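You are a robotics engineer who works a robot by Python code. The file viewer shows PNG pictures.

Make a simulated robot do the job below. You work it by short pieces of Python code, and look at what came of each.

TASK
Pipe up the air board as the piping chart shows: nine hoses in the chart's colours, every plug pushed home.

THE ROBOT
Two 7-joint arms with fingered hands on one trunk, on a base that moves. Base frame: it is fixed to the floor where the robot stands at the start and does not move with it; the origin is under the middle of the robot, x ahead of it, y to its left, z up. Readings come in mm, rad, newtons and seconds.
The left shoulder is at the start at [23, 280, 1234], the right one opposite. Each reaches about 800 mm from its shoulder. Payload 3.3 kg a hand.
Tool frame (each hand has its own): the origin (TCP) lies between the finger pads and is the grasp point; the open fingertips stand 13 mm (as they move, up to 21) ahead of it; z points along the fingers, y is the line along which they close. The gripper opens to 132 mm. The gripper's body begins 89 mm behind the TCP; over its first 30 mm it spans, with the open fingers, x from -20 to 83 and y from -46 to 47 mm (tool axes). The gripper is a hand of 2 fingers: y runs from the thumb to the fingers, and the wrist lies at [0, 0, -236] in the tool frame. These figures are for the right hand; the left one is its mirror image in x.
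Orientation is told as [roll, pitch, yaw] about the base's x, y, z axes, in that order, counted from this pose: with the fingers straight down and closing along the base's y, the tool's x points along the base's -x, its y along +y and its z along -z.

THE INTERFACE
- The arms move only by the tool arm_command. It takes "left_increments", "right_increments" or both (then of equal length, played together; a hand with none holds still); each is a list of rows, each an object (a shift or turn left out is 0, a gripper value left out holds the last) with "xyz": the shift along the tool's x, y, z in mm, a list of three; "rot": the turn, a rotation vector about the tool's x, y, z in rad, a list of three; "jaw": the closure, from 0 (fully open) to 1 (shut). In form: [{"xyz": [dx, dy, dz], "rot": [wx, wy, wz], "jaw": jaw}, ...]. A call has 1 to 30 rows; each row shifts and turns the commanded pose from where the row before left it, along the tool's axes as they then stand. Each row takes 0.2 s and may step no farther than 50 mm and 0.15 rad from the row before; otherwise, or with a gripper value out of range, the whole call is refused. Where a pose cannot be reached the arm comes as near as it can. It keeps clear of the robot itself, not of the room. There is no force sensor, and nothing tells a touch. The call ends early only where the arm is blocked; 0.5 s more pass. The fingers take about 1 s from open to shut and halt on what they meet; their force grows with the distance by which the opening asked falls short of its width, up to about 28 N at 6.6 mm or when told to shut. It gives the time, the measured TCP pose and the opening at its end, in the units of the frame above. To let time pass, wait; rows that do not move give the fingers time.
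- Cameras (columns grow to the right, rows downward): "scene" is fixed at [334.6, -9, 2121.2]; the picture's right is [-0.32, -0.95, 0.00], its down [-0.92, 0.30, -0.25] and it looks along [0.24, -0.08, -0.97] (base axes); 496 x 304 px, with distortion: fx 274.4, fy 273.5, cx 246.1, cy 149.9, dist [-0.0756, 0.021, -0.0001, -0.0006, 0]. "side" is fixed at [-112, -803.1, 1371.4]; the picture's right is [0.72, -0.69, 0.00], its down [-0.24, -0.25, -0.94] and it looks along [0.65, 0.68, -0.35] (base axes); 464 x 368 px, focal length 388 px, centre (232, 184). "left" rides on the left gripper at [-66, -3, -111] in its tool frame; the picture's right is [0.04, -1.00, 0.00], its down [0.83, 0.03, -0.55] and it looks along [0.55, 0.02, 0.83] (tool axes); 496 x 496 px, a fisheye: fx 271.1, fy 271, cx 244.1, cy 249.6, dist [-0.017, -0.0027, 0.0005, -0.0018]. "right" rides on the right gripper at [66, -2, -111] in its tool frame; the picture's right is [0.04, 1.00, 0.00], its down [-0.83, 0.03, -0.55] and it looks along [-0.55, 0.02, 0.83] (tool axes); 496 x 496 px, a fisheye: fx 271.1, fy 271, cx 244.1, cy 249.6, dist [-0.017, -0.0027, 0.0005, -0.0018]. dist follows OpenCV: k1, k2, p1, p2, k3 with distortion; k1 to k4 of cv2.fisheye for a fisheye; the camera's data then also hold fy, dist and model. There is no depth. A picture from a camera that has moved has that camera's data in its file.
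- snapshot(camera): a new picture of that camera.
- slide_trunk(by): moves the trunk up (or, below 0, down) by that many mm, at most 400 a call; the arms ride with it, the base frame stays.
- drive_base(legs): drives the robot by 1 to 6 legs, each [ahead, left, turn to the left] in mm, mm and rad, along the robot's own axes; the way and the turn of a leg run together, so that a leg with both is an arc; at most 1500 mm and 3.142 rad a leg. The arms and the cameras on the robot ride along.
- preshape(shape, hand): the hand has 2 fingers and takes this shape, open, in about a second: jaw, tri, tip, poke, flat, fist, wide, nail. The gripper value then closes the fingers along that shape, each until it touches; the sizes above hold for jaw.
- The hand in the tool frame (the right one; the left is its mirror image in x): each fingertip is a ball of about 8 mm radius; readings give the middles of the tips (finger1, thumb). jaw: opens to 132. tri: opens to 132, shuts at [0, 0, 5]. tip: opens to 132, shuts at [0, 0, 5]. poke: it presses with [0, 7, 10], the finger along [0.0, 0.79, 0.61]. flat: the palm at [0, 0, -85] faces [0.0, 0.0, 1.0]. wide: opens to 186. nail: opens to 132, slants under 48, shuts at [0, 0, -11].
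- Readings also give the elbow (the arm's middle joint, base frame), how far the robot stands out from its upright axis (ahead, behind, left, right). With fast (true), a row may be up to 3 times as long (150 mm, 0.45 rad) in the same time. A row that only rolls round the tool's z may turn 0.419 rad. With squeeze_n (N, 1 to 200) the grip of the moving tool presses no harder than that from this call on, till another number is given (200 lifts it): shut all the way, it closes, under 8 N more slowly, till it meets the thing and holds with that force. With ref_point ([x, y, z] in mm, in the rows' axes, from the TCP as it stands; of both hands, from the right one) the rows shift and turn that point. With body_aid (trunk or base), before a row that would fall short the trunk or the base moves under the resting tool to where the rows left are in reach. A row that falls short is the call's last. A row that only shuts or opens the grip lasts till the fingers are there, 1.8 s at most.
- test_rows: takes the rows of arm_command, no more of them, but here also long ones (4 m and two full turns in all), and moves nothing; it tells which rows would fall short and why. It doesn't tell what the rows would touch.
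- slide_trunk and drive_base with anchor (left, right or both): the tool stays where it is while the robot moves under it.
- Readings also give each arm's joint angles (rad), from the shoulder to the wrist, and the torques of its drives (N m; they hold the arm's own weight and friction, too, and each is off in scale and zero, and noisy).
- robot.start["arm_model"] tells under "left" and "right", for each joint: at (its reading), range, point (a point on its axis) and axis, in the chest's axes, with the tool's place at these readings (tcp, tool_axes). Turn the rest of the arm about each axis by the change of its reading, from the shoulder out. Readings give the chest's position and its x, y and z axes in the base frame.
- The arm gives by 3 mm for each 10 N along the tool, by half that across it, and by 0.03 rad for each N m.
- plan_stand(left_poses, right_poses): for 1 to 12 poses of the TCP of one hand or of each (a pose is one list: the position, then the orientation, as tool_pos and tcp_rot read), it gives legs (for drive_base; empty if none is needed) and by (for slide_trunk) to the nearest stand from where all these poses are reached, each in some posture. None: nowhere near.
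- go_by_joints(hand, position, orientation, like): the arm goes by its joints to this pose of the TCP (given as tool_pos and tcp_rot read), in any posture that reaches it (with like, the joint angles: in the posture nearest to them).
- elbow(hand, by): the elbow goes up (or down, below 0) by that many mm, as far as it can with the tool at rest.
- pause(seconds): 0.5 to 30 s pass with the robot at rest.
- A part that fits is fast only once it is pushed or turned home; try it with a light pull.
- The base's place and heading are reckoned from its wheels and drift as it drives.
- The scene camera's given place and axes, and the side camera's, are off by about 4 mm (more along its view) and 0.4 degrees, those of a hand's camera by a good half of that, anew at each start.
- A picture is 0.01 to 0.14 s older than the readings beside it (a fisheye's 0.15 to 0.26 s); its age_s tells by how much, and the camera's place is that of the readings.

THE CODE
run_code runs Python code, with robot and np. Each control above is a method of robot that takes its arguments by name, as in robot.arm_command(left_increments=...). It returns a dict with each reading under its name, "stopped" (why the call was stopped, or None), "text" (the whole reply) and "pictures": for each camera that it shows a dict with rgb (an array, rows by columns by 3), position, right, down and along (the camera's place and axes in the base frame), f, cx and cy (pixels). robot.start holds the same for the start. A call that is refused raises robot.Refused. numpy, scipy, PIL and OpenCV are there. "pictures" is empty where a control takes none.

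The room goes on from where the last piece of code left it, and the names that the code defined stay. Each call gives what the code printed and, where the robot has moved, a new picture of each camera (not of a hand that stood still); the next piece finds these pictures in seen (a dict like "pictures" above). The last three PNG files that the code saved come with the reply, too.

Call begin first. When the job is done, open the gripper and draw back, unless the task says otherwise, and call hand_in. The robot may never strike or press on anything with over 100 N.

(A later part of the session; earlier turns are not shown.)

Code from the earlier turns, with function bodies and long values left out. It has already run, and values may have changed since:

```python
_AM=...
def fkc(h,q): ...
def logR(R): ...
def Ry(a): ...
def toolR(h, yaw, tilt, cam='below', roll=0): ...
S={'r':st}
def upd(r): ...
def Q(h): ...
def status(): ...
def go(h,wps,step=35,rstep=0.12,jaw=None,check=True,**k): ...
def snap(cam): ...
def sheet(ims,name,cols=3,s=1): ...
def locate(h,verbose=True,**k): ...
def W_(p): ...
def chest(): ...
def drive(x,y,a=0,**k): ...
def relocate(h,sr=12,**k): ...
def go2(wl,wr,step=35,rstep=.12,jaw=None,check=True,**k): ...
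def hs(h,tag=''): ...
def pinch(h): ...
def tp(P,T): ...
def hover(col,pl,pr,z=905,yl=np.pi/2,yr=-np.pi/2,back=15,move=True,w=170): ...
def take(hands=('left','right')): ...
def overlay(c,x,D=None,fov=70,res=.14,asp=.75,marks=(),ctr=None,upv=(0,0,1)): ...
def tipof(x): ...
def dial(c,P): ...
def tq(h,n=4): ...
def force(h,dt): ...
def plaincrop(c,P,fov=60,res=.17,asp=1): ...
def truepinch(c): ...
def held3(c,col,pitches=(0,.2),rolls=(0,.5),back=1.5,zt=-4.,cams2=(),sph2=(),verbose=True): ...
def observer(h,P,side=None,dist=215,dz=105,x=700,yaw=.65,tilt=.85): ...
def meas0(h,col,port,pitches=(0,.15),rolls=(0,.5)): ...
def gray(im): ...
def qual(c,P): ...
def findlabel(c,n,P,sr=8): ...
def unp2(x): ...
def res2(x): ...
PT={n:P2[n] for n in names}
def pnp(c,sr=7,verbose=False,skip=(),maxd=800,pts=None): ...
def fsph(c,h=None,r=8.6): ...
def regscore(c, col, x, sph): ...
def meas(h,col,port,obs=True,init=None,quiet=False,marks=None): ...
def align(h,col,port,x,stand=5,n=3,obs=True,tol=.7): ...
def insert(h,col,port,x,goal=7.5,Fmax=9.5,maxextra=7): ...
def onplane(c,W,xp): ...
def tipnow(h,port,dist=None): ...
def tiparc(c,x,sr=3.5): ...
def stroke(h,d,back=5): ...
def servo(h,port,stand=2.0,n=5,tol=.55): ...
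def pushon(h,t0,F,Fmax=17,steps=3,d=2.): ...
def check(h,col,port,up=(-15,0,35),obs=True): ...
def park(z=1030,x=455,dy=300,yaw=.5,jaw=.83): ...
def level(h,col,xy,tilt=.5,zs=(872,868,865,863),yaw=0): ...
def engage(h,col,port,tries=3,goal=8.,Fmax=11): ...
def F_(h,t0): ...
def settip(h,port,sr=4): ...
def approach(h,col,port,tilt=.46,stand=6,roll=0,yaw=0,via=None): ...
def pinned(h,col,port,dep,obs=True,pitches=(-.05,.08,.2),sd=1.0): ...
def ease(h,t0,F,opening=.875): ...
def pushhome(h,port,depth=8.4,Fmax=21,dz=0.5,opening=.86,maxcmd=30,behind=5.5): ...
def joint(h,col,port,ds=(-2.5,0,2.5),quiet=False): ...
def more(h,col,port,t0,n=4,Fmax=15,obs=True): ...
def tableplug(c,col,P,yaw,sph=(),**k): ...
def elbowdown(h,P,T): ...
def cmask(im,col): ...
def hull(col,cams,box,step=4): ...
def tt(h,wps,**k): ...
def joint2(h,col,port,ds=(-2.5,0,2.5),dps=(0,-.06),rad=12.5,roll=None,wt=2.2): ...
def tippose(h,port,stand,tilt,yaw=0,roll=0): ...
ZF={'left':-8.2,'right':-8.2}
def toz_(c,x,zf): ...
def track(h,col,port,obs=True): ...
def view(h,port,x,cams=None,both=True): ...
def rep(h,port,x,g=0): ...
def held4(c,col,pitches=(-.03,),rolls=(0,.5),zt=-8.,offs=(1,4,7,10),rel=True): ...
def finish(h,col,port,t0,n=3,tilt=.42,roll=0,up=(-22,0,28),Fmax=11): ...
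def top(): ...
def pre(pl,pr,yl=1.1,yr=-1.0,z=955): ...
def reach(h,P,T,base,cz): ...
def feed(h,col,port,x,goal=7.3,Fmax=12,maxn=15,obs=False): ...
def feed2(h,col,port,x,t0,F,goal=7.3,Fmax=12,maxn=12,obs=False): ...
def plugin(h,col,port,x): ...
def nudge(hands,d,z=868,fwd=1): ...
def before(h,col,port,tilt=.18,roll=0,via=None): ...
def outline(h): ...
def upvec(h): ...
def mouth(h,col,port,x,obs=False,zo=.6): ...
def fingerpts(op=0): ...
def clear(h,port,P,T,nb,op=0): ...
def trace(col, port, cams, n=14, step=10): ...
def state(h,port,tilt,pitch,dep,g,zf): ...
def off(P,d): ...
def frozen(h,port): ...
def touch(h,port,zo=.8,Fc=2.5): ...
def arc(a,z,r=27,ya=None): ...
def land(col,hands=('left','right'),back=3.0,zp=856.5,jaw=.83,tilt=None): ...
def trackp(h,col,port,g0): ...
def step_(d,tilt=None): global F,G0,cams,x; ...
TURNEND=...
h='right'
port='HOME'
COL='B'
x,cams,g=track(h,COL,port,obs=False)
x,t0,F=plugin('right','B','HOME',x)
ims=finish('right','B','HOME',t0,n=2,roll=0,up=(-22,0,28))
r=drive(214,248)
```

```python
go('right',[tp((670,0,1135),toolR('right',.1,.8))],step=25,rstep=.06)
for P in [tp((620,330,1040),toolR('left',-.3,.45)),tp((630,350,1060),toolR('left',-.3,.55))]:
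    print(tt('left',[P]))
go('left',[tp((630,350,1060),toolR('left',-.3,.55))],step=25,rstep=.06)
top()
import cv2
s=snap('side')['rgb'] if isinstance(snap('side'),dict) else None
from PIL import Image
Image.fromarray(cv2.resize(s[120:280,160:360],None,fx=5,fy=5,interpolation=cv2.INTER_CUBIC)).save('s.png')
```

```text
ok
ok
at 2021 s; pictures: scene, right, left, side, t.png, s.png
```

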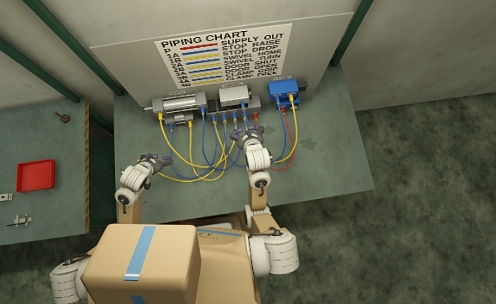

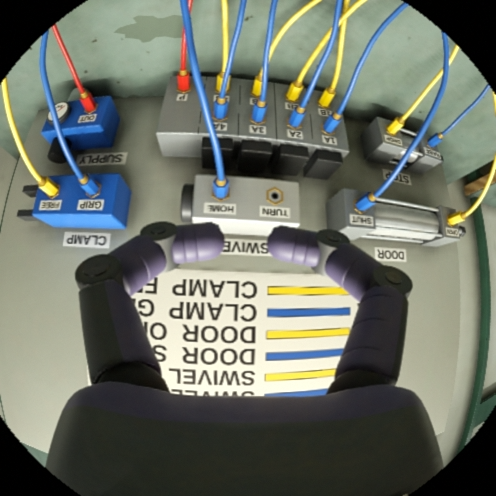

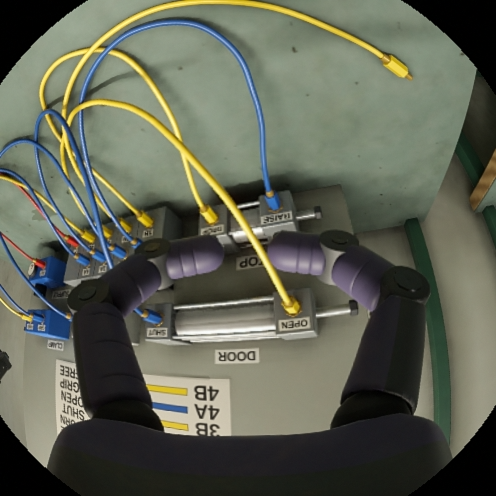

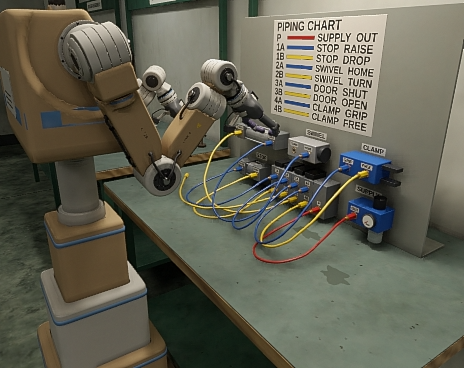

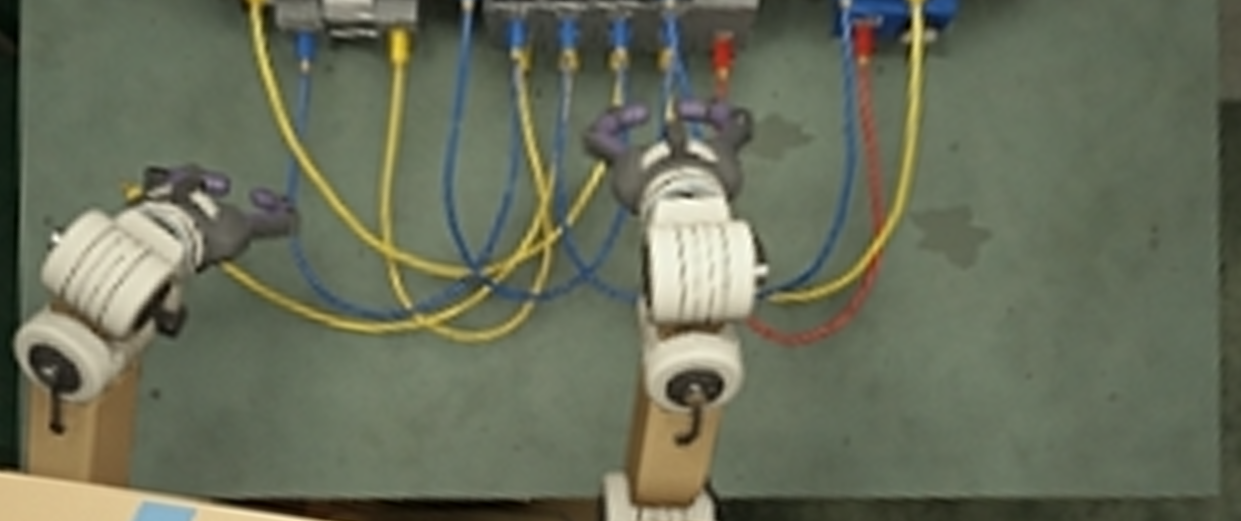

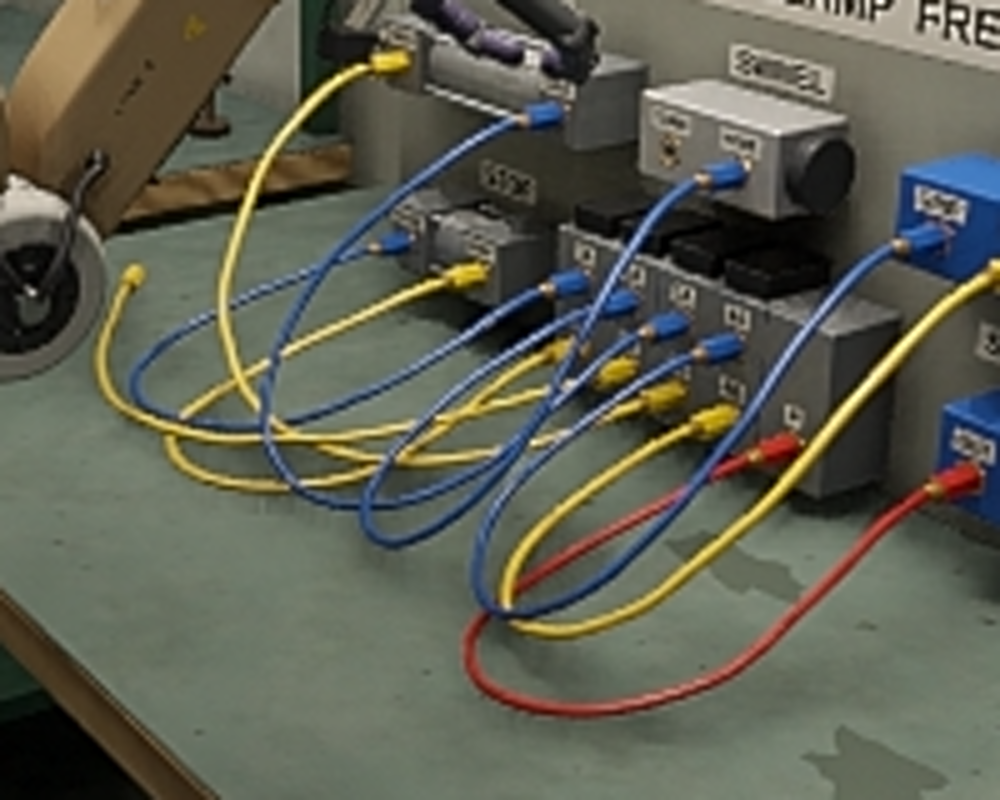

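```python
print(TURNEND)
TILT=.42
pl=np.array([677.,504.])
wps=[tp((650,470,1030),toolR('left',.3,.5)),tp((672,498,955),toolR('left',.86,.45))]
print(tt('left',wps+[tp((673,500,858),toolR('left',.86,.42))]))
go('left',wps,step=25,rstep=.08)
hover('Y',pl,None,yl=.86,back=8);status()
```

```text
[677.028 503.684 859.1     0.863   0.018  -0.003]
ok
plug Y [676.62 502.11 859.1    0.86   0.01  -0.01] score 1.16 good 64
t 2026.0 base [221.256 249.875  -0.005] chest [ 220.214  249.469 1344.8  ] out [503.0, 312.0, 395.0, 338.0]
left [674.1 501.6 893.8] z [ 0.268  0.309 -0.913] y [ 0.757 -0.654  0.001] w 19.4 q [ 0.44  0.21 -0.61  1.5  -0.09 -1.68 -0.09] el [ 389.  573. 1094.]
right [ 678.1   -0.2 1127. ] z [ 0.713  0.071 -0.697] y [-0.096  0.995  0.003] w 20.1 q [ 0.3  -0.12  0.03  2.32 -0.09 -1.82 -1.64] el [ 340.    2. 1076.]
at 2026 s; pictures: scene, left, side, p.png
```

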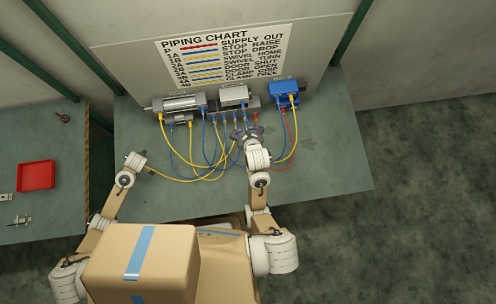

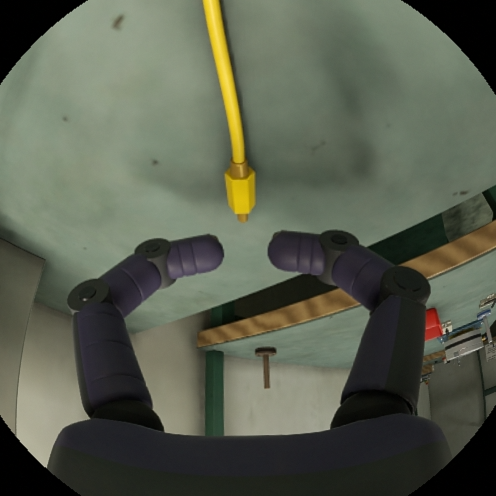

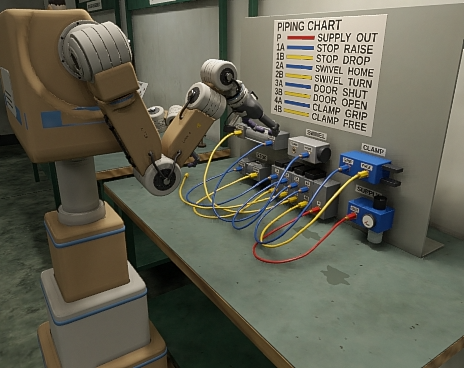

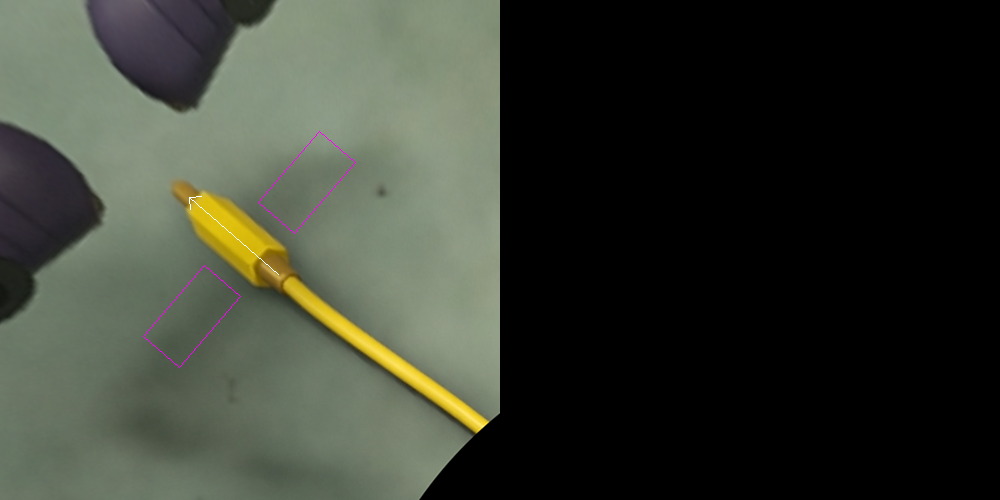

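```python
hands=('left',)
ims=land('Y',hands,back={'left':5},zp=856)
ims+=take(hands)
sheet(ims,'a.png',2)
x=held4(locate('left',verbose=False),'Y',offs=(3,6),pitches=(-.1,-.3),rolls=(0,),zt=-8.2)
```

```text
left refit [-0.4  -0.88 -0.    0.  ] good 54
left pinch [672.  498.1 858.6] err [-1.   0.7 -0.5]
landed [674.9 501.5 848.6] w 23.0 tips [[-0.1, 18.6, -10.5], [0.1, -18.9, -11.6]] d 37.5
shut [673.5 501.7 848.2] w 13.4 tips [[0.2, 13.1, -12.3], [0.0, -15.3, -12.3]] d 28.4
lifted [674.1 502.3 874.3] w 8.8 tips [[0.3, 11.7, -11.1], [0.1, -13.9, -12.3]] d 25.6
left tilt 0.42 plug [673.76 504.41 883.85   0.87   0.11  -0.03] inhand [ 5.1 -1.7 -8.2] good 35 alt [(34, 0.11), (34, 0.11), (34, 0.11)] w 8.8
at 2035 s; pictures: scene, left, side, a.png
```

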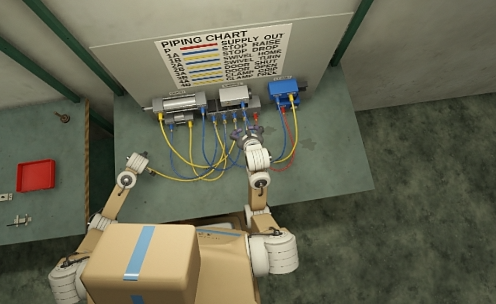

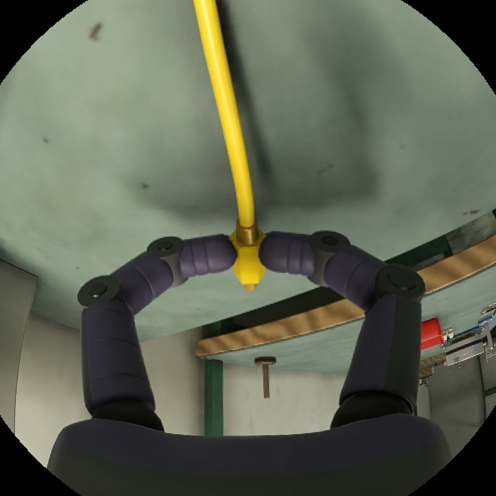

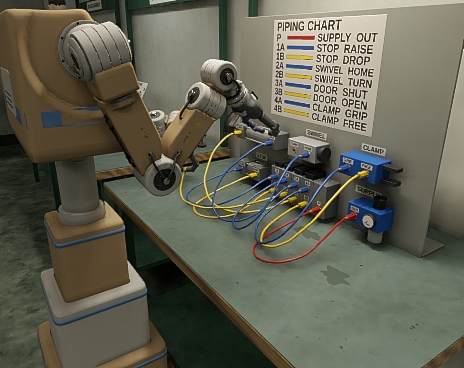

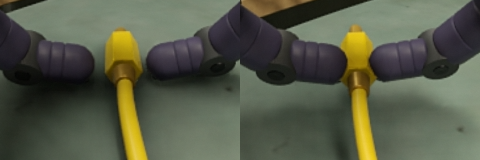

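```python
wps=[tp((645,470,950),toolR('left',.8,.45)),tp((630,420,1040),toolR('left',.5,.55)),tp((665,370,1110),toolR('left',.2,.7))]
print(tt('left',wps))
go('left',wps,step=20,rstep=.06);hs('left','up')
r=drive(216,80);print(r['stopped']);c=relocate('left');status();top()
```

```text
ok
up [ 672.2  369.8 1098.8] w 8.3 tips [[-0.2, 11.2, -11.4], [0.0, -12.9, -11.7]] d 24.1
None
pnp ['LTURN', 'TURN', 'LP', 'L4A', 'L4B', 'LHOME', 'L2A', 'L3A', 'L1A'] dp [-0.73 -1.01  1.37] dr [ 2.  -0.3  1.2] rms 0.04
t 2043.5 base [208.36   81.378   0.003] chest [ 215.063   80.443 1344.6  ] out [472.0, 312.0, 339.0, 338.0]
left [ 667.7  202.1 1098.6] z [ 0.631  0.133 -0.764] y [ 0.205 -0.979 -0.001] w 8.3 q [ 2.05 -0.08 -2.12  1.95 -1.27 -0.33  2.21] el [ 500.  310. 1464.]
right [ 673.8 -168.6 1125.3] z [ 0.713  0.07  -0.698] y [-0.097  0.995  0.001] w 20.1 q [ 0.3  -0.11  0.02  2.32 -0.07 -1.82 -1.64] el [ 332. -165. 1077.]
at 2044 s; pictures: scene, right, left, side, t.png
```

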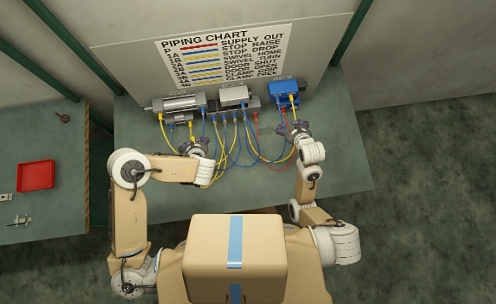

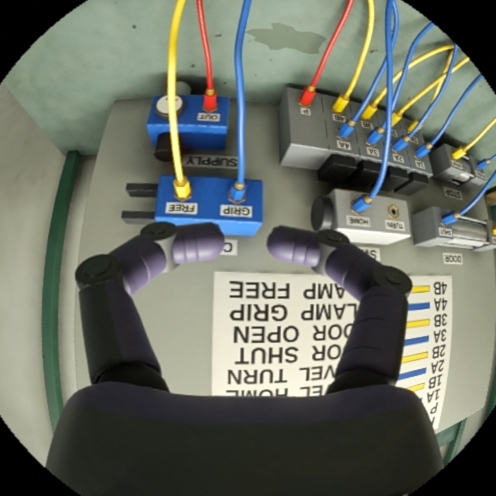

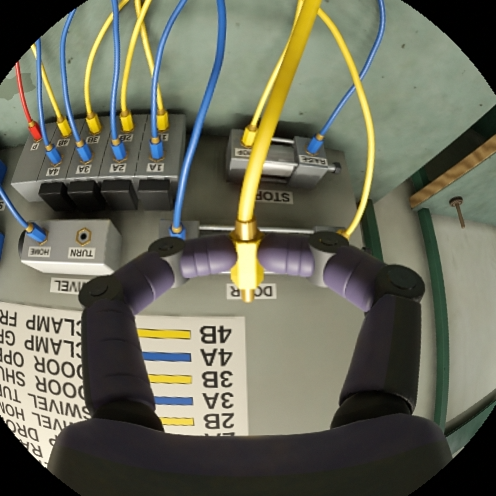

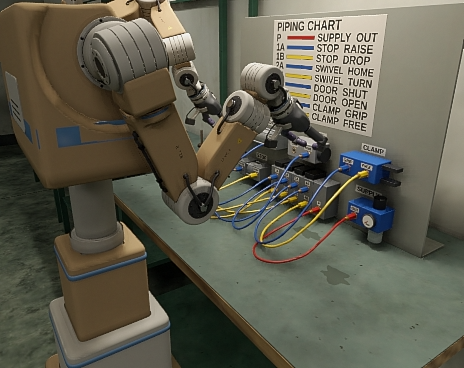

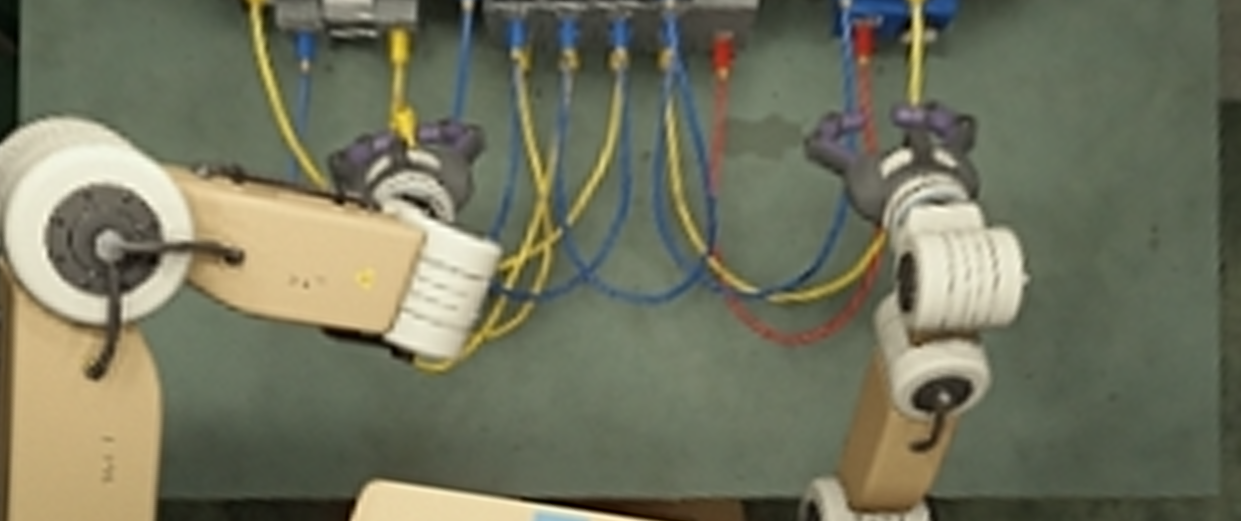

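```python
P=tp((705,205,1110),toolR('left',.1,.95));print(tt('left',[P]))
go('left',[P],step=15,rstep=.05)
for i in range(2):
    r=upd(robot.elbow(hand='left',by=-300));print(r['stopped']);status()
```

```text
ok
None
t 2046.8 base [208.36   81.378   0.003] chest [ 214.809   80.699 1342.9  ] out [508.0, 312.0, 340.0, 338.0]
left [ 712.4  202.8 1103.7] z [ 0.806  0.078 -0.587] y [ 0.099 -0.995  0.003] w 8.3 q [ 1.9  -0.05 -2.14  1.91 -1.4  -0.72  2.16] el [ 519.  320. 1424.]
right [ 672.5 -168.9 1126.4] z [ 0.712  0.072 -0.698] y [-0.098  0.995  0.003] w 20.1 q [ 0.3  -0.11  0.01  2.32 -0.07 -1.82 -1.64] el [ 335. -165. 1074.]
None
t 2047.5 base [208.36   81.378   0.003] chest [ 215.709   80.263 1343.2  ] out [508.0, 312.0, 341.0, 338.0]
left [ 712.7  203.1 1103.4] z [ 0.807  0.078 -0.585] y [ 0.099 -0.995  0.004] w 8.3 q [ 1.85 -0.02 -2.08  1.9  -1.46 -0.75  2.14] el [ 517.  326. 1409.]
right [ 672.7 -168.7 1126.2] z [ 0.713  0.07  -0.698] y [-0.097  0.995  0.001] w 20.1 q [ 0.3  -0.11  0.01  2.32 -0.07 -1.83 -1.64] el [ 336. -165. 1075.]
at 2047 s; pictures: scene, left, side
```

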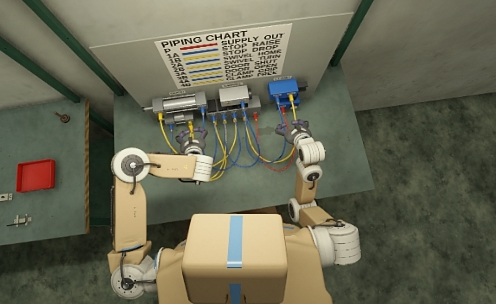

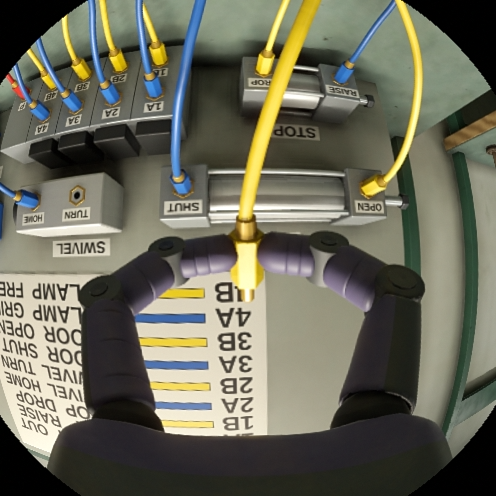

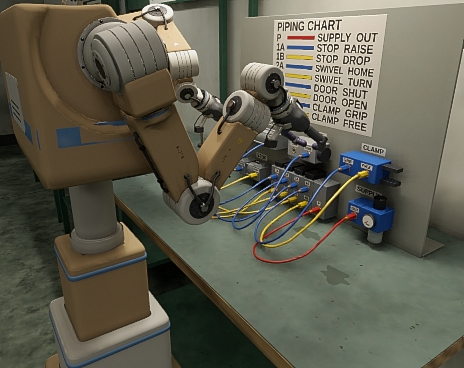

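```python
am=robot.start['arm_model']['left']
print(type(am), am.keys() if isinstance(am,dict) else None)
print(am)
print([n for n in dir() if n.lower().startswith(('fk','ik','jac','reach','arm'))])
print(S['r']['text'][:1500])
```

```text
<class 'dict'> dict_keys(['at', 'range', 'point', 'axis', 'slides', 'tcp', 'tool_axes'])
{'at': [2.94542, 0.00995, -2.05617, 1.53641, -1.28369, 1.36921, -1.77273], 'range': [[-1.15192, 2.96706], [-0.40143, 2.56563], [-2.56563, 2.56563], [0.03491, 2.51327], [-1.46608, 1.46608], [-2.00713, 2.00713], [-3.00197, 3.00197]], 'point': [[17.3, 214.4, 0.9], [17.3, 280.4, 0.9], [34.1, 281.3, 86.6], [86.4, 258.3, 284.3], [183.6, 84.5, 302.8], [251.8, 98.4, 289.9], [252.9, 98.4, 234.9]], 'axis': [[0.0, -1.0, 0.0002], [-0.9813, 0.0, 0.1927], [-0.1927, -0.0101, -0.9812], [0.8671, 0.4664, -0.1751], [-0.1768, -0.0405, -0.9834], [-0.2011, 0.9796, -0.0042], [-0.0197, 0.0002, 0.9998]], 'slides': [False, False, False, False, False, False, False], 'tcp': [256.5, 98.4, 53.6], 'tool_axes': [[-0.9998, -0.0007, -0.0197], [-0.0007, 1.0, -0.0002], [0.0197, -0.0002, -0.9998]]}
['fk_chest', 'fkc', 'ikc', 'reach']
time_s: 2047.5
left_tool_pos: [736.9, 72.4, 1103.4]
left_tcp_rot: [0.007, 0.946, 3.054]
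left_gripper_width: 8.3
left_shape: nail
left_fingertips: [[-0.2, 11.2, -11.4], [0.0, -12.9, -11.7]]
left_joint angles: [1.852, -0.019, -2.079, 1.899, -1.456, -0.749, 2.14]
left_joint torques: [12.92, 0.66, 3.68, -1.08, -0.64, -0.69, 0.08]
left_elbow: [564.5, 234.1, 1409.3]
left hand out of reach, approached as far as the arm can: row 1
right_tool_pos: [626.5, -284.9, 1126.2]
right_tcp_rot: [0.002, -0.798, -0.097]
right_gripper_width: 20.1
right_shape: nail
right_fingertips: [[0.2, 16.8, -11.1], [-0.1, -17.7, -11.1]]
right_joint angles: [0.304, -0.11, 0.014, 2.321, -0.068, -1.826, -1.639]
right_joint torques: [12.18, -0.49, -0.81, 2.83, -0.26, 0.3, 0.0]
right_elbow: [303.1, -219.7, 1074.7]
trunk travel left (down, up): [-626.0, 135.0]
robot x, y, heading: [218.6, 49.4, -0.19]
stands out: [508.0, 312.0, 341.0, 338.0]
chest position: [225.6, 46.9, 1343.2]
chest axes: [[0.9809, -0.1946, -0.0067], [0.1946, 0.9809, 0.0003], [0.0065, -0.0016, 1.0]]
at 2047 s; pictures: none, as the robot has not moved
```

```python
def tochest(P,T):
    cp,cR=chest();return cR.T@(P-cp),cR.T@T
def ikfree(h,p,R,q):
    q=np.array(q,float)
    for k in range(40):
        pp,RR,pts,axs=fkc(h,q);e=np.r_[(p-pp)/300,logR(R@RR.T)]
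        J=np.r_[np.cross(axs,pp-pts).T/300,axs.T]
        if np.linalg.norm(e)<1e-4: break
        dq=J.T@np.linalg.solve(J@J.T+1e-4*np.eye(6),e);q+=dq*min(1,.3/np.abs(dq).max())
    return q,J,pts
def swing(h,P,T,q0):
    p,R=tochest(P,T);rg=_AM[h][5];q,J,pts=ikfree(h,p,R,q0);out=[];n0=None
    for i in range(120):
        n=np.linalg.svd(J)[2][-1]
        if n0 is None: n=n*np.sign(n[2])
        else: n=n*np.sign(n@n0)
        n0=n;q,J,pts=ikfree(h,p,R,q+.08*n);m=np.minimum(q-rg[:,0],rg[:,1]-q);out.append((m.min(),m.argmin()+1,pts[3][2],q.copy()))
        if q[2]>-.45: break
    return out
q0=Q('left');print(np.round(fkc('left',q0)[0]),np.round(tochest(*tp(pinch('left'),toolR('left',.1,.95)))[0]))
res=[]
for X in (690,730):
  for Y in (150,205,260):
    for Z in (1100,1150):
      for yaw in (-.3,0,.3):
        for tl in (.7,.95):
          o=swing('left',*tp((X,Y,Z),toolR('left',yaw,tl)),q0)
          # ignore the first few steps
          w=min(o,key=lambda a:a[0]);res.append((round(w[0],2),w[1],X,Y,Z,yaw,tl,round(o[0][0],2)))
res.sort(reverse=True)
for a in res[:15]: print(a)
```

```text
[ 497.  126. -234.] [ 498.  124. -236.]
(np.float64(0.39), np.int64(3), 730, 205, 1100, -0.3, 0.95, np.float64(0.39))
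(np.float64(0.31), np.int64(3), 730, 260, 1100, -0.3, 0.95, np.float64(0.31))
(np.float64(0.09), np.int64(5), 690, 260, 1100, -0.3, 0.95, np.float64(0.32))
(np.float64(0.02), np.int64(5), 690, 205, 1100, -0.3, 0.95, np.float64(0.39))
(np.float64(0.01), np.int64(2), 730, 150, 1100, -0.3, 0.95, np.float64(0.46))
(np.float64(-0.13), np.int64(5), 730, 260, 1150, -0.3, 0.95, np.float64(0.44))
(np.float64(-0.16), np.int64(2), 690, 150, 1100, -0.3, 0.95, np.float64(0.51))
(np.float64(-0.17), np.int64(5), 730, 260, 1100, 0, 0.95, np.float64(0.39))
(np.float64(-0.2), np.int64(5), 730, 150, 1150, -0.3, 0.95, np.float64(0.57))
(np.float64(-0.26), np.int64(5), 730, 205, 1150, -0.3, 0.95, np.float64(0.5))
(np.float64(-0.28), np.int64(5), 730, 150, 1100, 0, 0.95, np.float64(0.2))
(np.float64(-0.35), np.int64(5), 730, 260, 1100, -0.3, 0.7, np.float64(0.53))
(np.float64(-0.37), np.int64(5), 730, 150, 1100, -0.3, 0.7, np.float64(0.53))
(np.float64(-0.42), np.int64(5), 730, 205, 1100, -0.3, 0.7, np.float64(0.57))
(np.float64(-0.51), np.int64(5), 690, 260, 1150, -0.3, 0.95, np.float64(0.27))
at 2047 s; pictures: none, as the robot has not moved
```

```python
P=tp((730,215,1100),toolR('left',-.3,.95));print(tt('left',[P]))
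go('left',[P],step=10,rstep=.05)
for i in range(3):
    r=upd(robot.elbow(hand='left',by=-250));print(r['stopped'],Q('left').round(2),W_(S['r']['left_elbow']).round())
    if Q('left')[2]>-.7: break
status()
```

```text
ok
None [ 0.7   0.4  -0.61  1.95 -1.06 -1.15  0.01] [ 424.  461. 1150.]
t 2052.2 base [208.769  80.847  -0.004] chest [ 213.775   81.822 1343.9  ] out [541.0, 312.0, 450.0, 337.0]
left [ 739.2  214.2 1093.5] z [ 0.778 -0.239 -0.582] y [-0.295 -0.955 -0.002] w 7.0 q [ 0.7   0.4  -0.61  1.95 -1.06 -1.15  0.01] el [ 432.  460. 1150.]
right [ 673.7 -166.6 1126.1] z [ 0.713  0.07  -0.698] y [-0.097  0.995  0.001] w 20.1 q [ 0.3  -0.11  0.01  2.32 -0.07 -1.82 -1.64] el [ 334. -167. 1076.]
at 2052 s; pictures: scene, left, side
```

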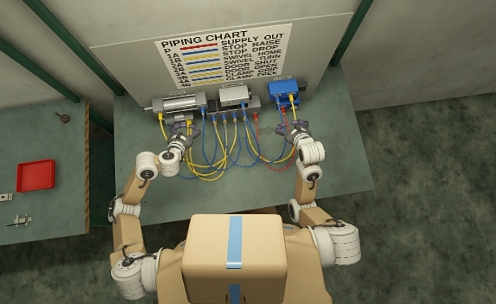

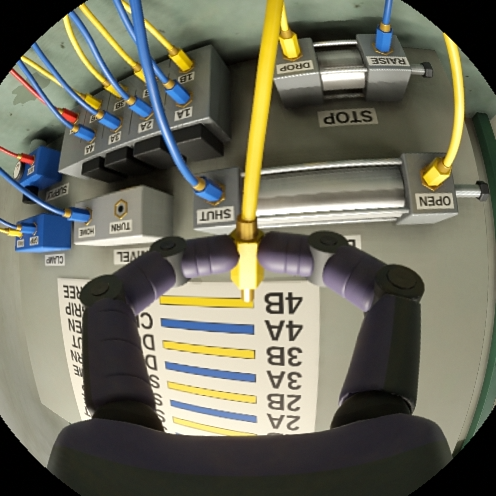

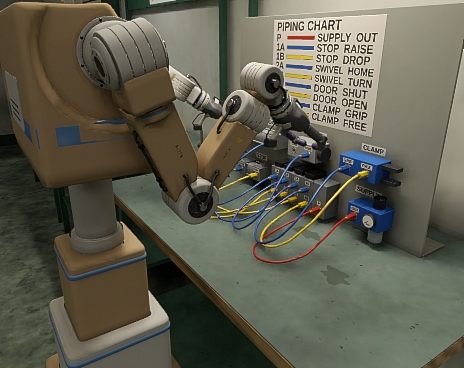

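```python
go('left',[tp((720,240,1100),toolR('left',-.1,.72))],step=10,rstep=.05)
r=drive(216,-95);print(r['stopped']);c=relocate('left');c=relocate('right');status()
x=held4(locate('left',verbose=False),'Y',offs=(2,5),pitches=(0,),rolls=(0,),zt=-8.2)
sheet([overlay(locate('left',verbose=False),x,fov=60,res=.2,asp=1)],'a.png',1);top()
for roll in (0,.1,-.1):
  for (pitch,dep) in ((.14,2.5),(.04,8)):
    T=toolR('left',0,.14,roll=roll);ax=Ry(-pitch)[:,0];P=PT['TURN']+[dep,0,0]-ax*(27.2+5)+T[:,2]*8.2
    print(roll,dep,clear('left','TURN',P,T,['HOME','SHUT']))
```

```text
None
pnp ['LSHUT', 'LRAISE', 'LGRIP', 'LFREE', 'LOUT', 'LP', 'L4A', 'L3A', 'L1A'] dp [ 1.96 -0.52  0.77] dr [-0.6  0.4  4.4] rms 0.04
pnp ['LGRIP', 'LFREE', 'LOUT', 'LHOME'] dp [-0.02  0.57  0.83] dr [-0.9 -1.3 -3.8] rms 0.02
t 2057.3 base [219.431 -94.274  -0.004] chest [ 223.575  -93.057 1343.9  ] out [525.0, 312.0, 438.0, 337.0]
left [ 737.1   63.5 1092.3] z [ 0.657 -0.06  -0.752] y [-0.097 -0.995 -0.005] w 6.9 q [ 1.45  0.44 -1.4   1.83 -1.46 -0.77  1.19] el [ 515.  280. 1314.]
right [ 682.  -342.3 1126.4] z [ 0.712  0.072 -0.698] y [-0.099  0.995  0.002] w 20.1 q [ 0.3  -0.11  0.01  2.32 -0.07 -1.82 -1.64] el [ 337. -340. 1075.]
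left tilt 0.72 plug [ 735.77   63.67 1103.45   -0.13    0.68   -0.03] inhand [ 6.4 -0.9 -8.2] good 42 alt [(32, 0.78)] w 6.9
0 2.5 {'HOME': (np.float64(10.2), np.float64(14.5), 0), 'SHUT': (np.float64(49.8), np.float64(54.3), 0)}
0 8 {'HOME': (np.float64(11.4), np.float64(17.5), 0), 'SHUT': (np.float64(51.1), np.float64(56.2), 0)}
0.1 2.5 {'HOME': (np.float64(6.1), np.float64(10.2), 0), 'SHUT': (np.float64(56.0), np.float64(60.4), 0)}
0.1 8 {'HOME': (np.float64(7.4), np.float64(13.5), 0), 'SHUT': (np.float64(57.2), np.float64(62.4), 0)}
-0.1 2.5 {'HOME': (np.float64(13.8), np.float64(18.4), 0), 'SHUT': (np.float64(44.1), np.float64(48.5), 0)}
-0.1 8 {'HOME': (np.float64(15.0), np.float64(21.1), 0), 'SHUT': (np.float64(45.1), np.float64(50.3), 0)}
at 2058 s; pictures: scene, right, left, side, a.png, t.png
```

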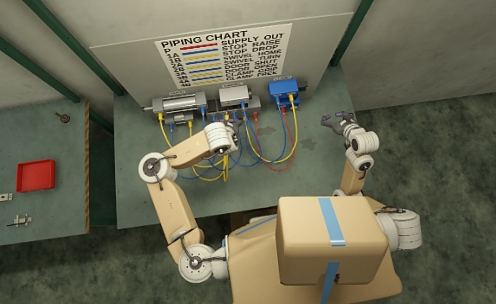

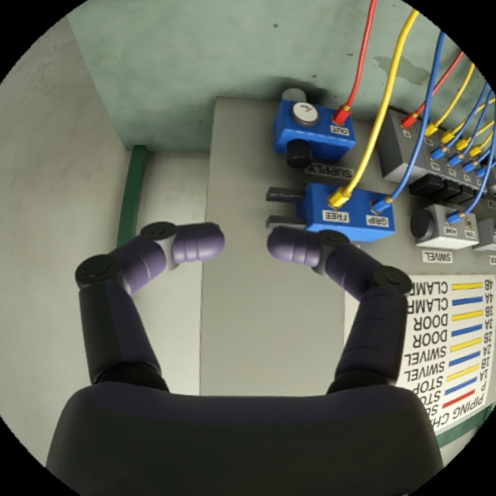

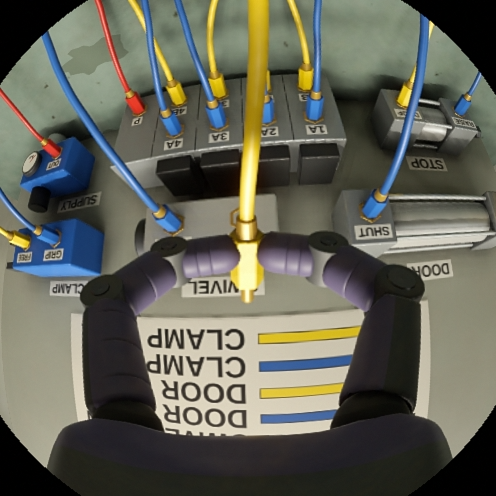

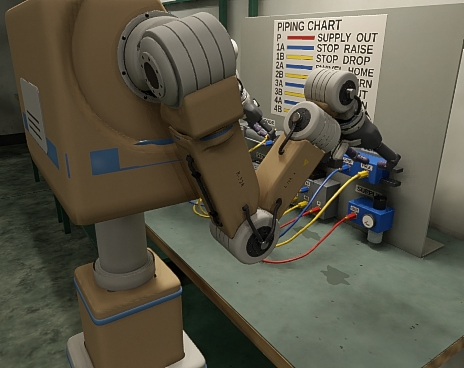

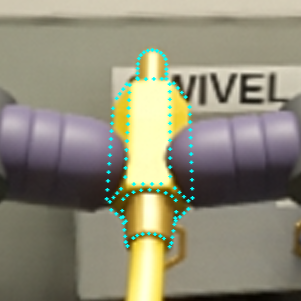

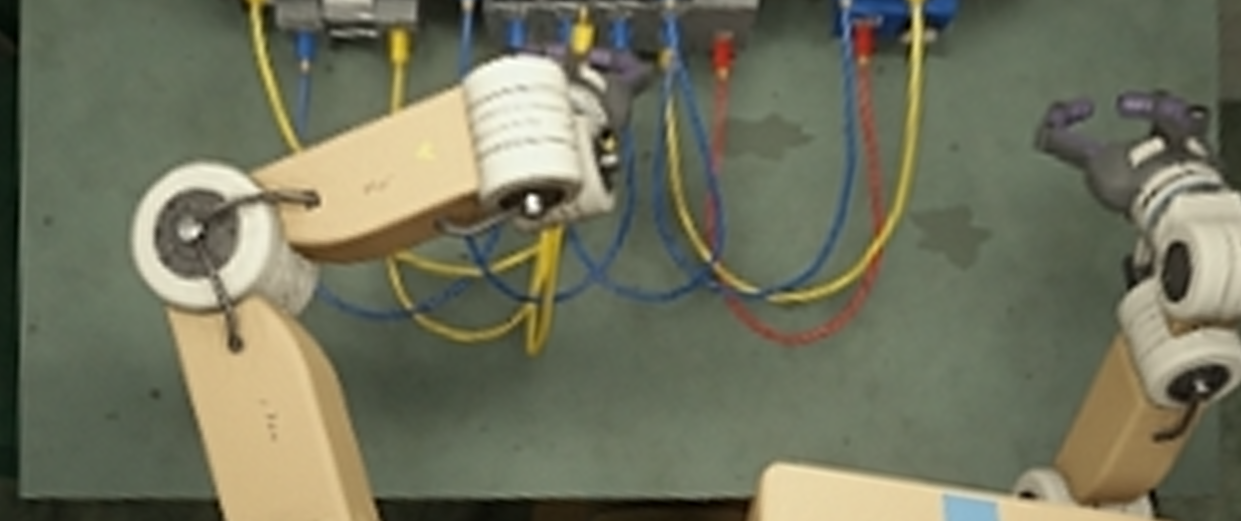

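```python
P=tp((738,65,1100),toolR('left',-.3,.95));print(tt('left',[P]))
o=swing('left',*P,Q('left'));print(min(a[0] for a in o))
go('left',[P],step=10,rstep=.05)
for i in range(4):
    r=upd(robot.elbow(hand='left',by=-200));print(r['stopped'],Q('left').round(2),W_(S['r']['left_elbow']).round())
    if Q('left')[2]>-.35: break
go('left',[tp((745,55,1092),toolR('left',0,.6))],step=10,rstep=.05)
status()
```

```text
ok
0.38112106821368585
None [ 0.4   0.02 -0.04  1.98 -1.06 -1.29 -0.66] [ 379.  192. 1087.]
t 2064.9 base [219.45  -94.372  -0.004] chest [ 224.097  -94.687 1344.8  ] out [538.0, 312.0, 341.0, 338.0]
left [ 751.6   54.8 1081.3] z [ 0.568  0.008 -0.823] y [ 0.004 -1.    -0.007] w 4.5 q [ 0.62 -0.2  -0.07  1.69 -0.96 -1.83 -0.55] el [ 428.  125. 1131.]
right [ 681.8 -342.7 1126.9] z [ 0.712  0.072 -0.698] y [-0.099  0.995  0.002] w 20.1 q [ 0.3  -0.11  0.01  2.32 -0.07 -1.82 -1.64] el [ 338. -341. 1079.]
at 2065 s; pictures: scene, left, side
```

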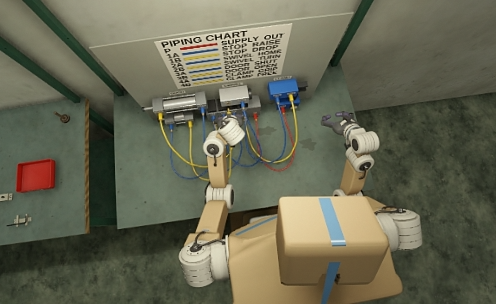

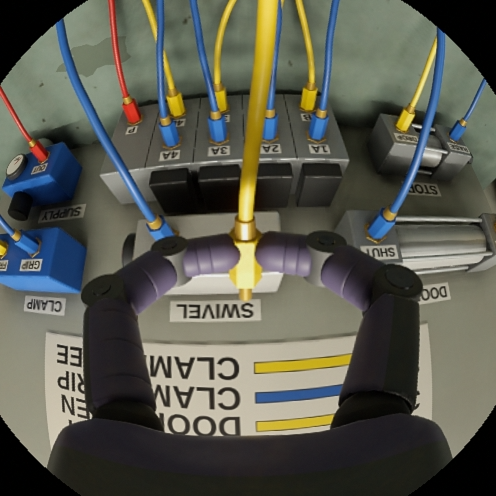

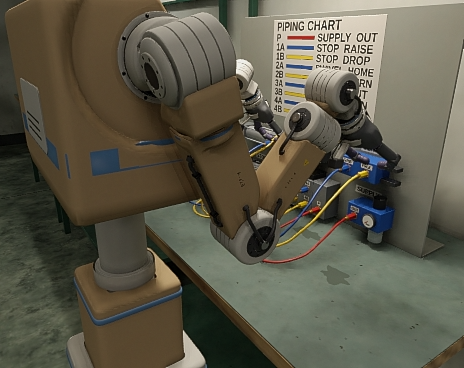

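```python
h='left';port='TURN';COL='Y'
go('right',[tp((735,-150,1125),toolR('right',.3,.72))],step=30,rstep=.08)
hs('left','now')
c=locate('left',verbose=False)
for zt in (-8.2,-6,-4): x=held4(c,'Y',offs=(4,7),pitches=(0,),rolls=(0,.5),zt=zt)
x=held4(c,'Y',offs=(4,7),pitches=(0,),rolls=(0,.5),zt=-7)
o=joint2('left','Y','TURN');sheet(o[1],'a.png',2)
```

```text
now [ 752.7   53.1 1083.6] w 4.5 tips [[-0.1, 10.2, -11.1], [0.1, -12.5, -11.2]] d 22.7
left tilt 0.61 plug [ 750.13   54.15 1092.8    -0.05    0.55    0.08] inhand [ 5.4 -0.3 -8.2] good 51 alt [(43, 0.56), (42, 0.55), (42, 0.54)] w 4.5
left tilt 0.61 plug [ 752.69   53.88 1091.87   -0.04    0.58    0.04] inhand [ 7. -0. -6.] good 53 alt [(52, 0.58), (48, 0.58), (46, 0.58)] w 4.5
left tilt 0.61 plug [ 754.97   53.89 1091.05   -0.03    0.6     0.04] inhand [ 8.4 -0.  -4. ] good 58 alt [(44, 0.6), (38, 0.56), (25, 0.41)] w 4.5
left tilt 0.61 plug [ 751.6    53.87 1092.33   -0.04    0.57    0.04] inhand [ 6.4 -0.  -7. ] good 52 alt [(52, 0.57), (44, 0.57), (44, 0.57)] w 4.5
left tip-port [-49.2   2.4  59.4] yaw -0.04 pitch 0.56 roll 0.05 inhand [ 5.8 -0.1 -7.6] good 89 [91, 30] alt [(87, [0.0, 0.0, -0.1]), (84, [0.3, 0.0, -0.1])] marks 7 7
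at 2069 s; pictures: scene, right, side, a.png
```

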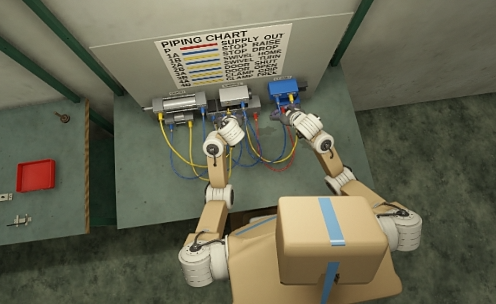

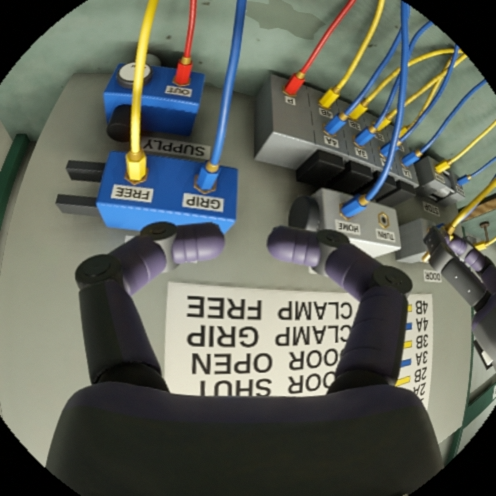

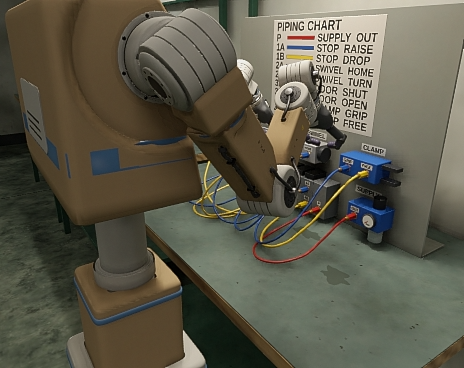

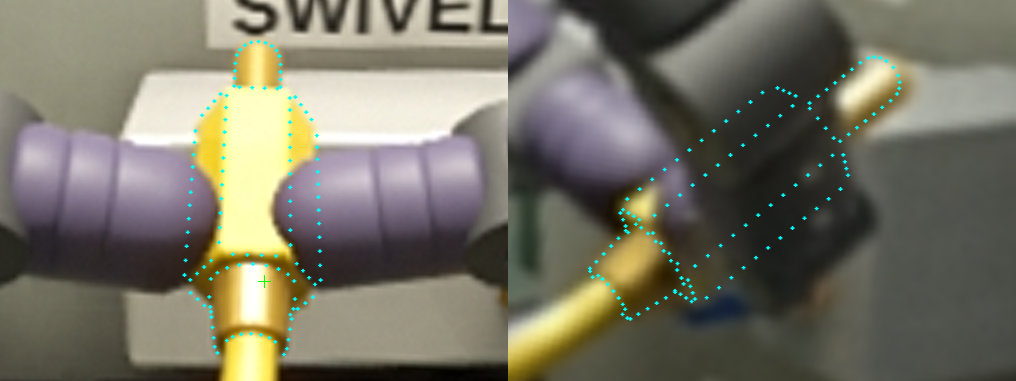

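```python
x=held4(locate('left',verbose=False),'Y',offs=(6,8),pitches=(0,),rolls=(0,),zt=-6.1)
print(tt('left',[tippose('left','TURN',20,.11),tippose('left','TURN',-12,.11)]))
x,cams=before('left','Y','TURN',tilt=.11,via=[tp((757,51,1068),toolR('left',0,.4))])
hs('left','now')
o=joint2('left','Y','TURN',ds=(-1.5,0,1.5));sheet(o[1],'a.png',2);status()
```

```text
left tilt 0.61 plug [ 752.56   53.86 1091.93   -0.04    0.58    0.04] inhand [ 6.9 -0.  -6.1] good 52 alt [(51, 0.58)] w 4.5
ok
left tip [-21.2   0.5  -2.4] ypr [-0.03  0.06  0.01] ih [ 7.3 -0.1 -6.1] g 38 w 4.5
left tip [-11.    1.    1.7] ypr [-0.03  0.08 -0.01] ih [ 6.8 -0.1 -6.1] g 41 w 4.5
now [ 780.    53.1 1040.6] w 4.5 tips [[-0.1, 10.2, -11.1], [0.1, -12.5, -11.2]] d 22.7
left tip-port [-12.3   1.    2.7] yaw -0.03 pitch 0.07 roll 0.01 inhand [ 5.7 -0.2 -7.4] good 91 [78, 36] alt [(88, [0.0, -0.0, -0.1]), (81, [0.5, 0.0, -0.4])] marks 7 7
t 2075.6 base [219.45  -94.372  -0.004] chest [ 225.533  -93.694 1344.4  ] out [591.0, 312.0, 341.0, 340.0]
left [ 780.    53.1 1040.6] z [ 0.109  0.001 -0.994] y [ 0.002 -1.    -0.001] w 4.5 q [ 1.09 -0.18  0.02  0.74 -0.68 -1.76 -0.75] el [ 502.  128. 1236.]
right [ 741.8 -149.2 1115.3] z [ 0.635  0.194 -0.748] y [-0.294  0.956 -0.001] w 20.1 q [ 0.59 -0.16 -0.45  1.79 -0.18 -1.68 -1.19] el [ 406. -318. 1122.]
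at 2076 s; pictures: scene, left, side, a.png
```

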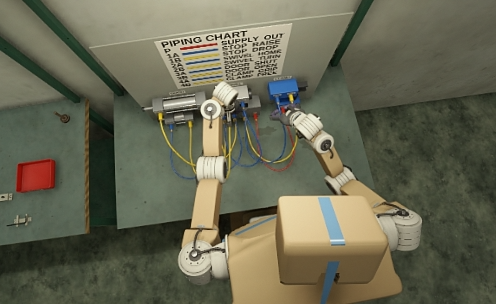

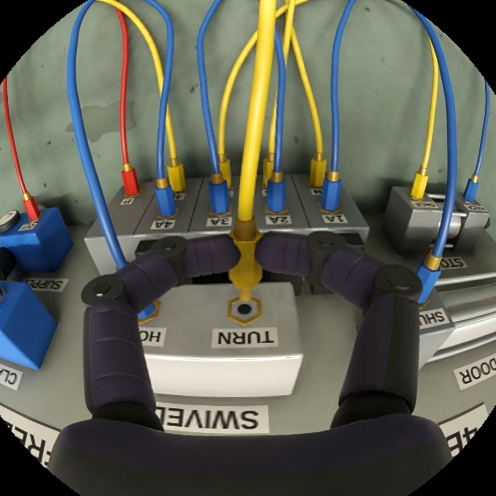

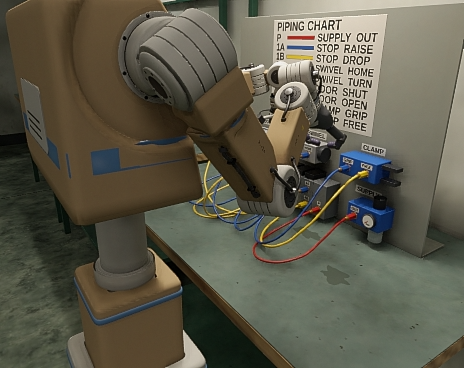

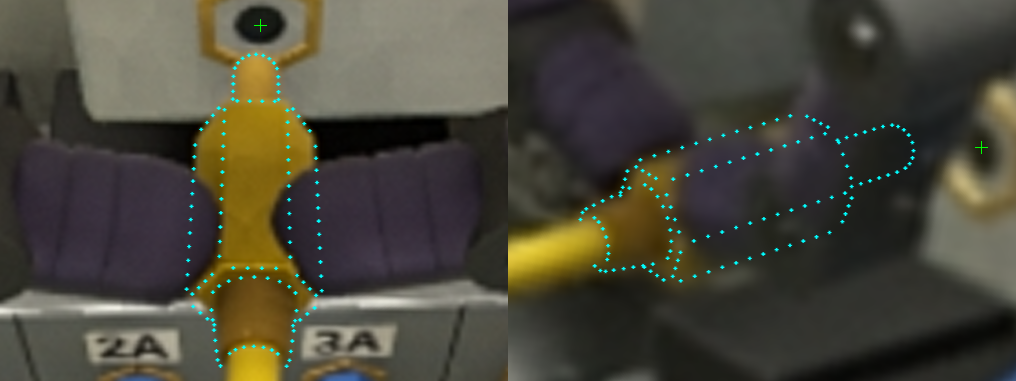

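```python
ZF['left']=-6.9
x,cams,g=track(h,COL,port,obs=False);rep(h,port,x,g)
x,t0,F=plugin('left','Y','TURN',x)
```

```text
left tip [-11.1   1.1   1.6] ypr [-0.03  0.05 -0.  ] ih [ 6.8 -0.2 -6.9] g 38 w 4.5
 tip [-3.  -0.6  1.3] mid [ 0.2 -1. ] yaw -0.03 pitch 0.09 ih [ 6.5 -0.2 -6.9] g 34 F [0. 0. 0.] w 4.5 q4 0.64
 tip [-3.1 -0.5  1.2] mid [ 0.2 -1.2] yaw -0.03 pitch 0.09 ih [ 6.3 -0.2 -6.9] g 31 F [0. 0. 0.] w 4.5 q4 0.63
 tip [ 0.4 -0.3  1.1] mid [ 0.5 -1. ] yaw -0.03 pitch 0.08 ih [ 6.4 -0.1 -6.9] g 38 F [ 0.3  0.3 -0.3] w 4.5 q4 0.59
 tip [ 1.8 -0.1  0.6] mid [ 0.7 -1.1] yaw -0.03 pitch 0.06 ih [ 6.1 -0.2 -6.9] g 32 F [ 0.7 -0.   0.1] w 4.5 q4 0.57
 tip [ 2.5 -0.1  0.9] mid [ 0.8 -1.1] yaw -0.03 pitch 0.07 ih [ 6.1 -0.2 -6.9] g 33 F [2.5 0.8 0.4] w 4.5 q4 0.55
 in the mouth
 tip [4.3 0.1 0.5] mid [ 0.8 -0.6] yaw -0.03 pitch 0.04 ih [ 6.2  0.1 -6.9] g 32 F [4.8 0.2 2.3] w 3.9 q4 0.52
 tip [ 6.9 -0.1  0.4] mid [ 0.6 -0.3] yaw -0.03 pitch 0.03 ih [ 6.3 -0.1 -6.9] g 34 F [ 5.1 -1.3  2.8] w 3.5 q4 0.47
 tip [ 8.2 -0.1  1.4] mid [ 0.5 -0.5] yaw -0.03 pitch 0.07 ih [ 6.4 -0.1 -6.9] g 32 F [ 7.7 -1.6  2.6] w 3.5 q4 0.44
at 2089 s; pictures: scene, left, side, a.png
```

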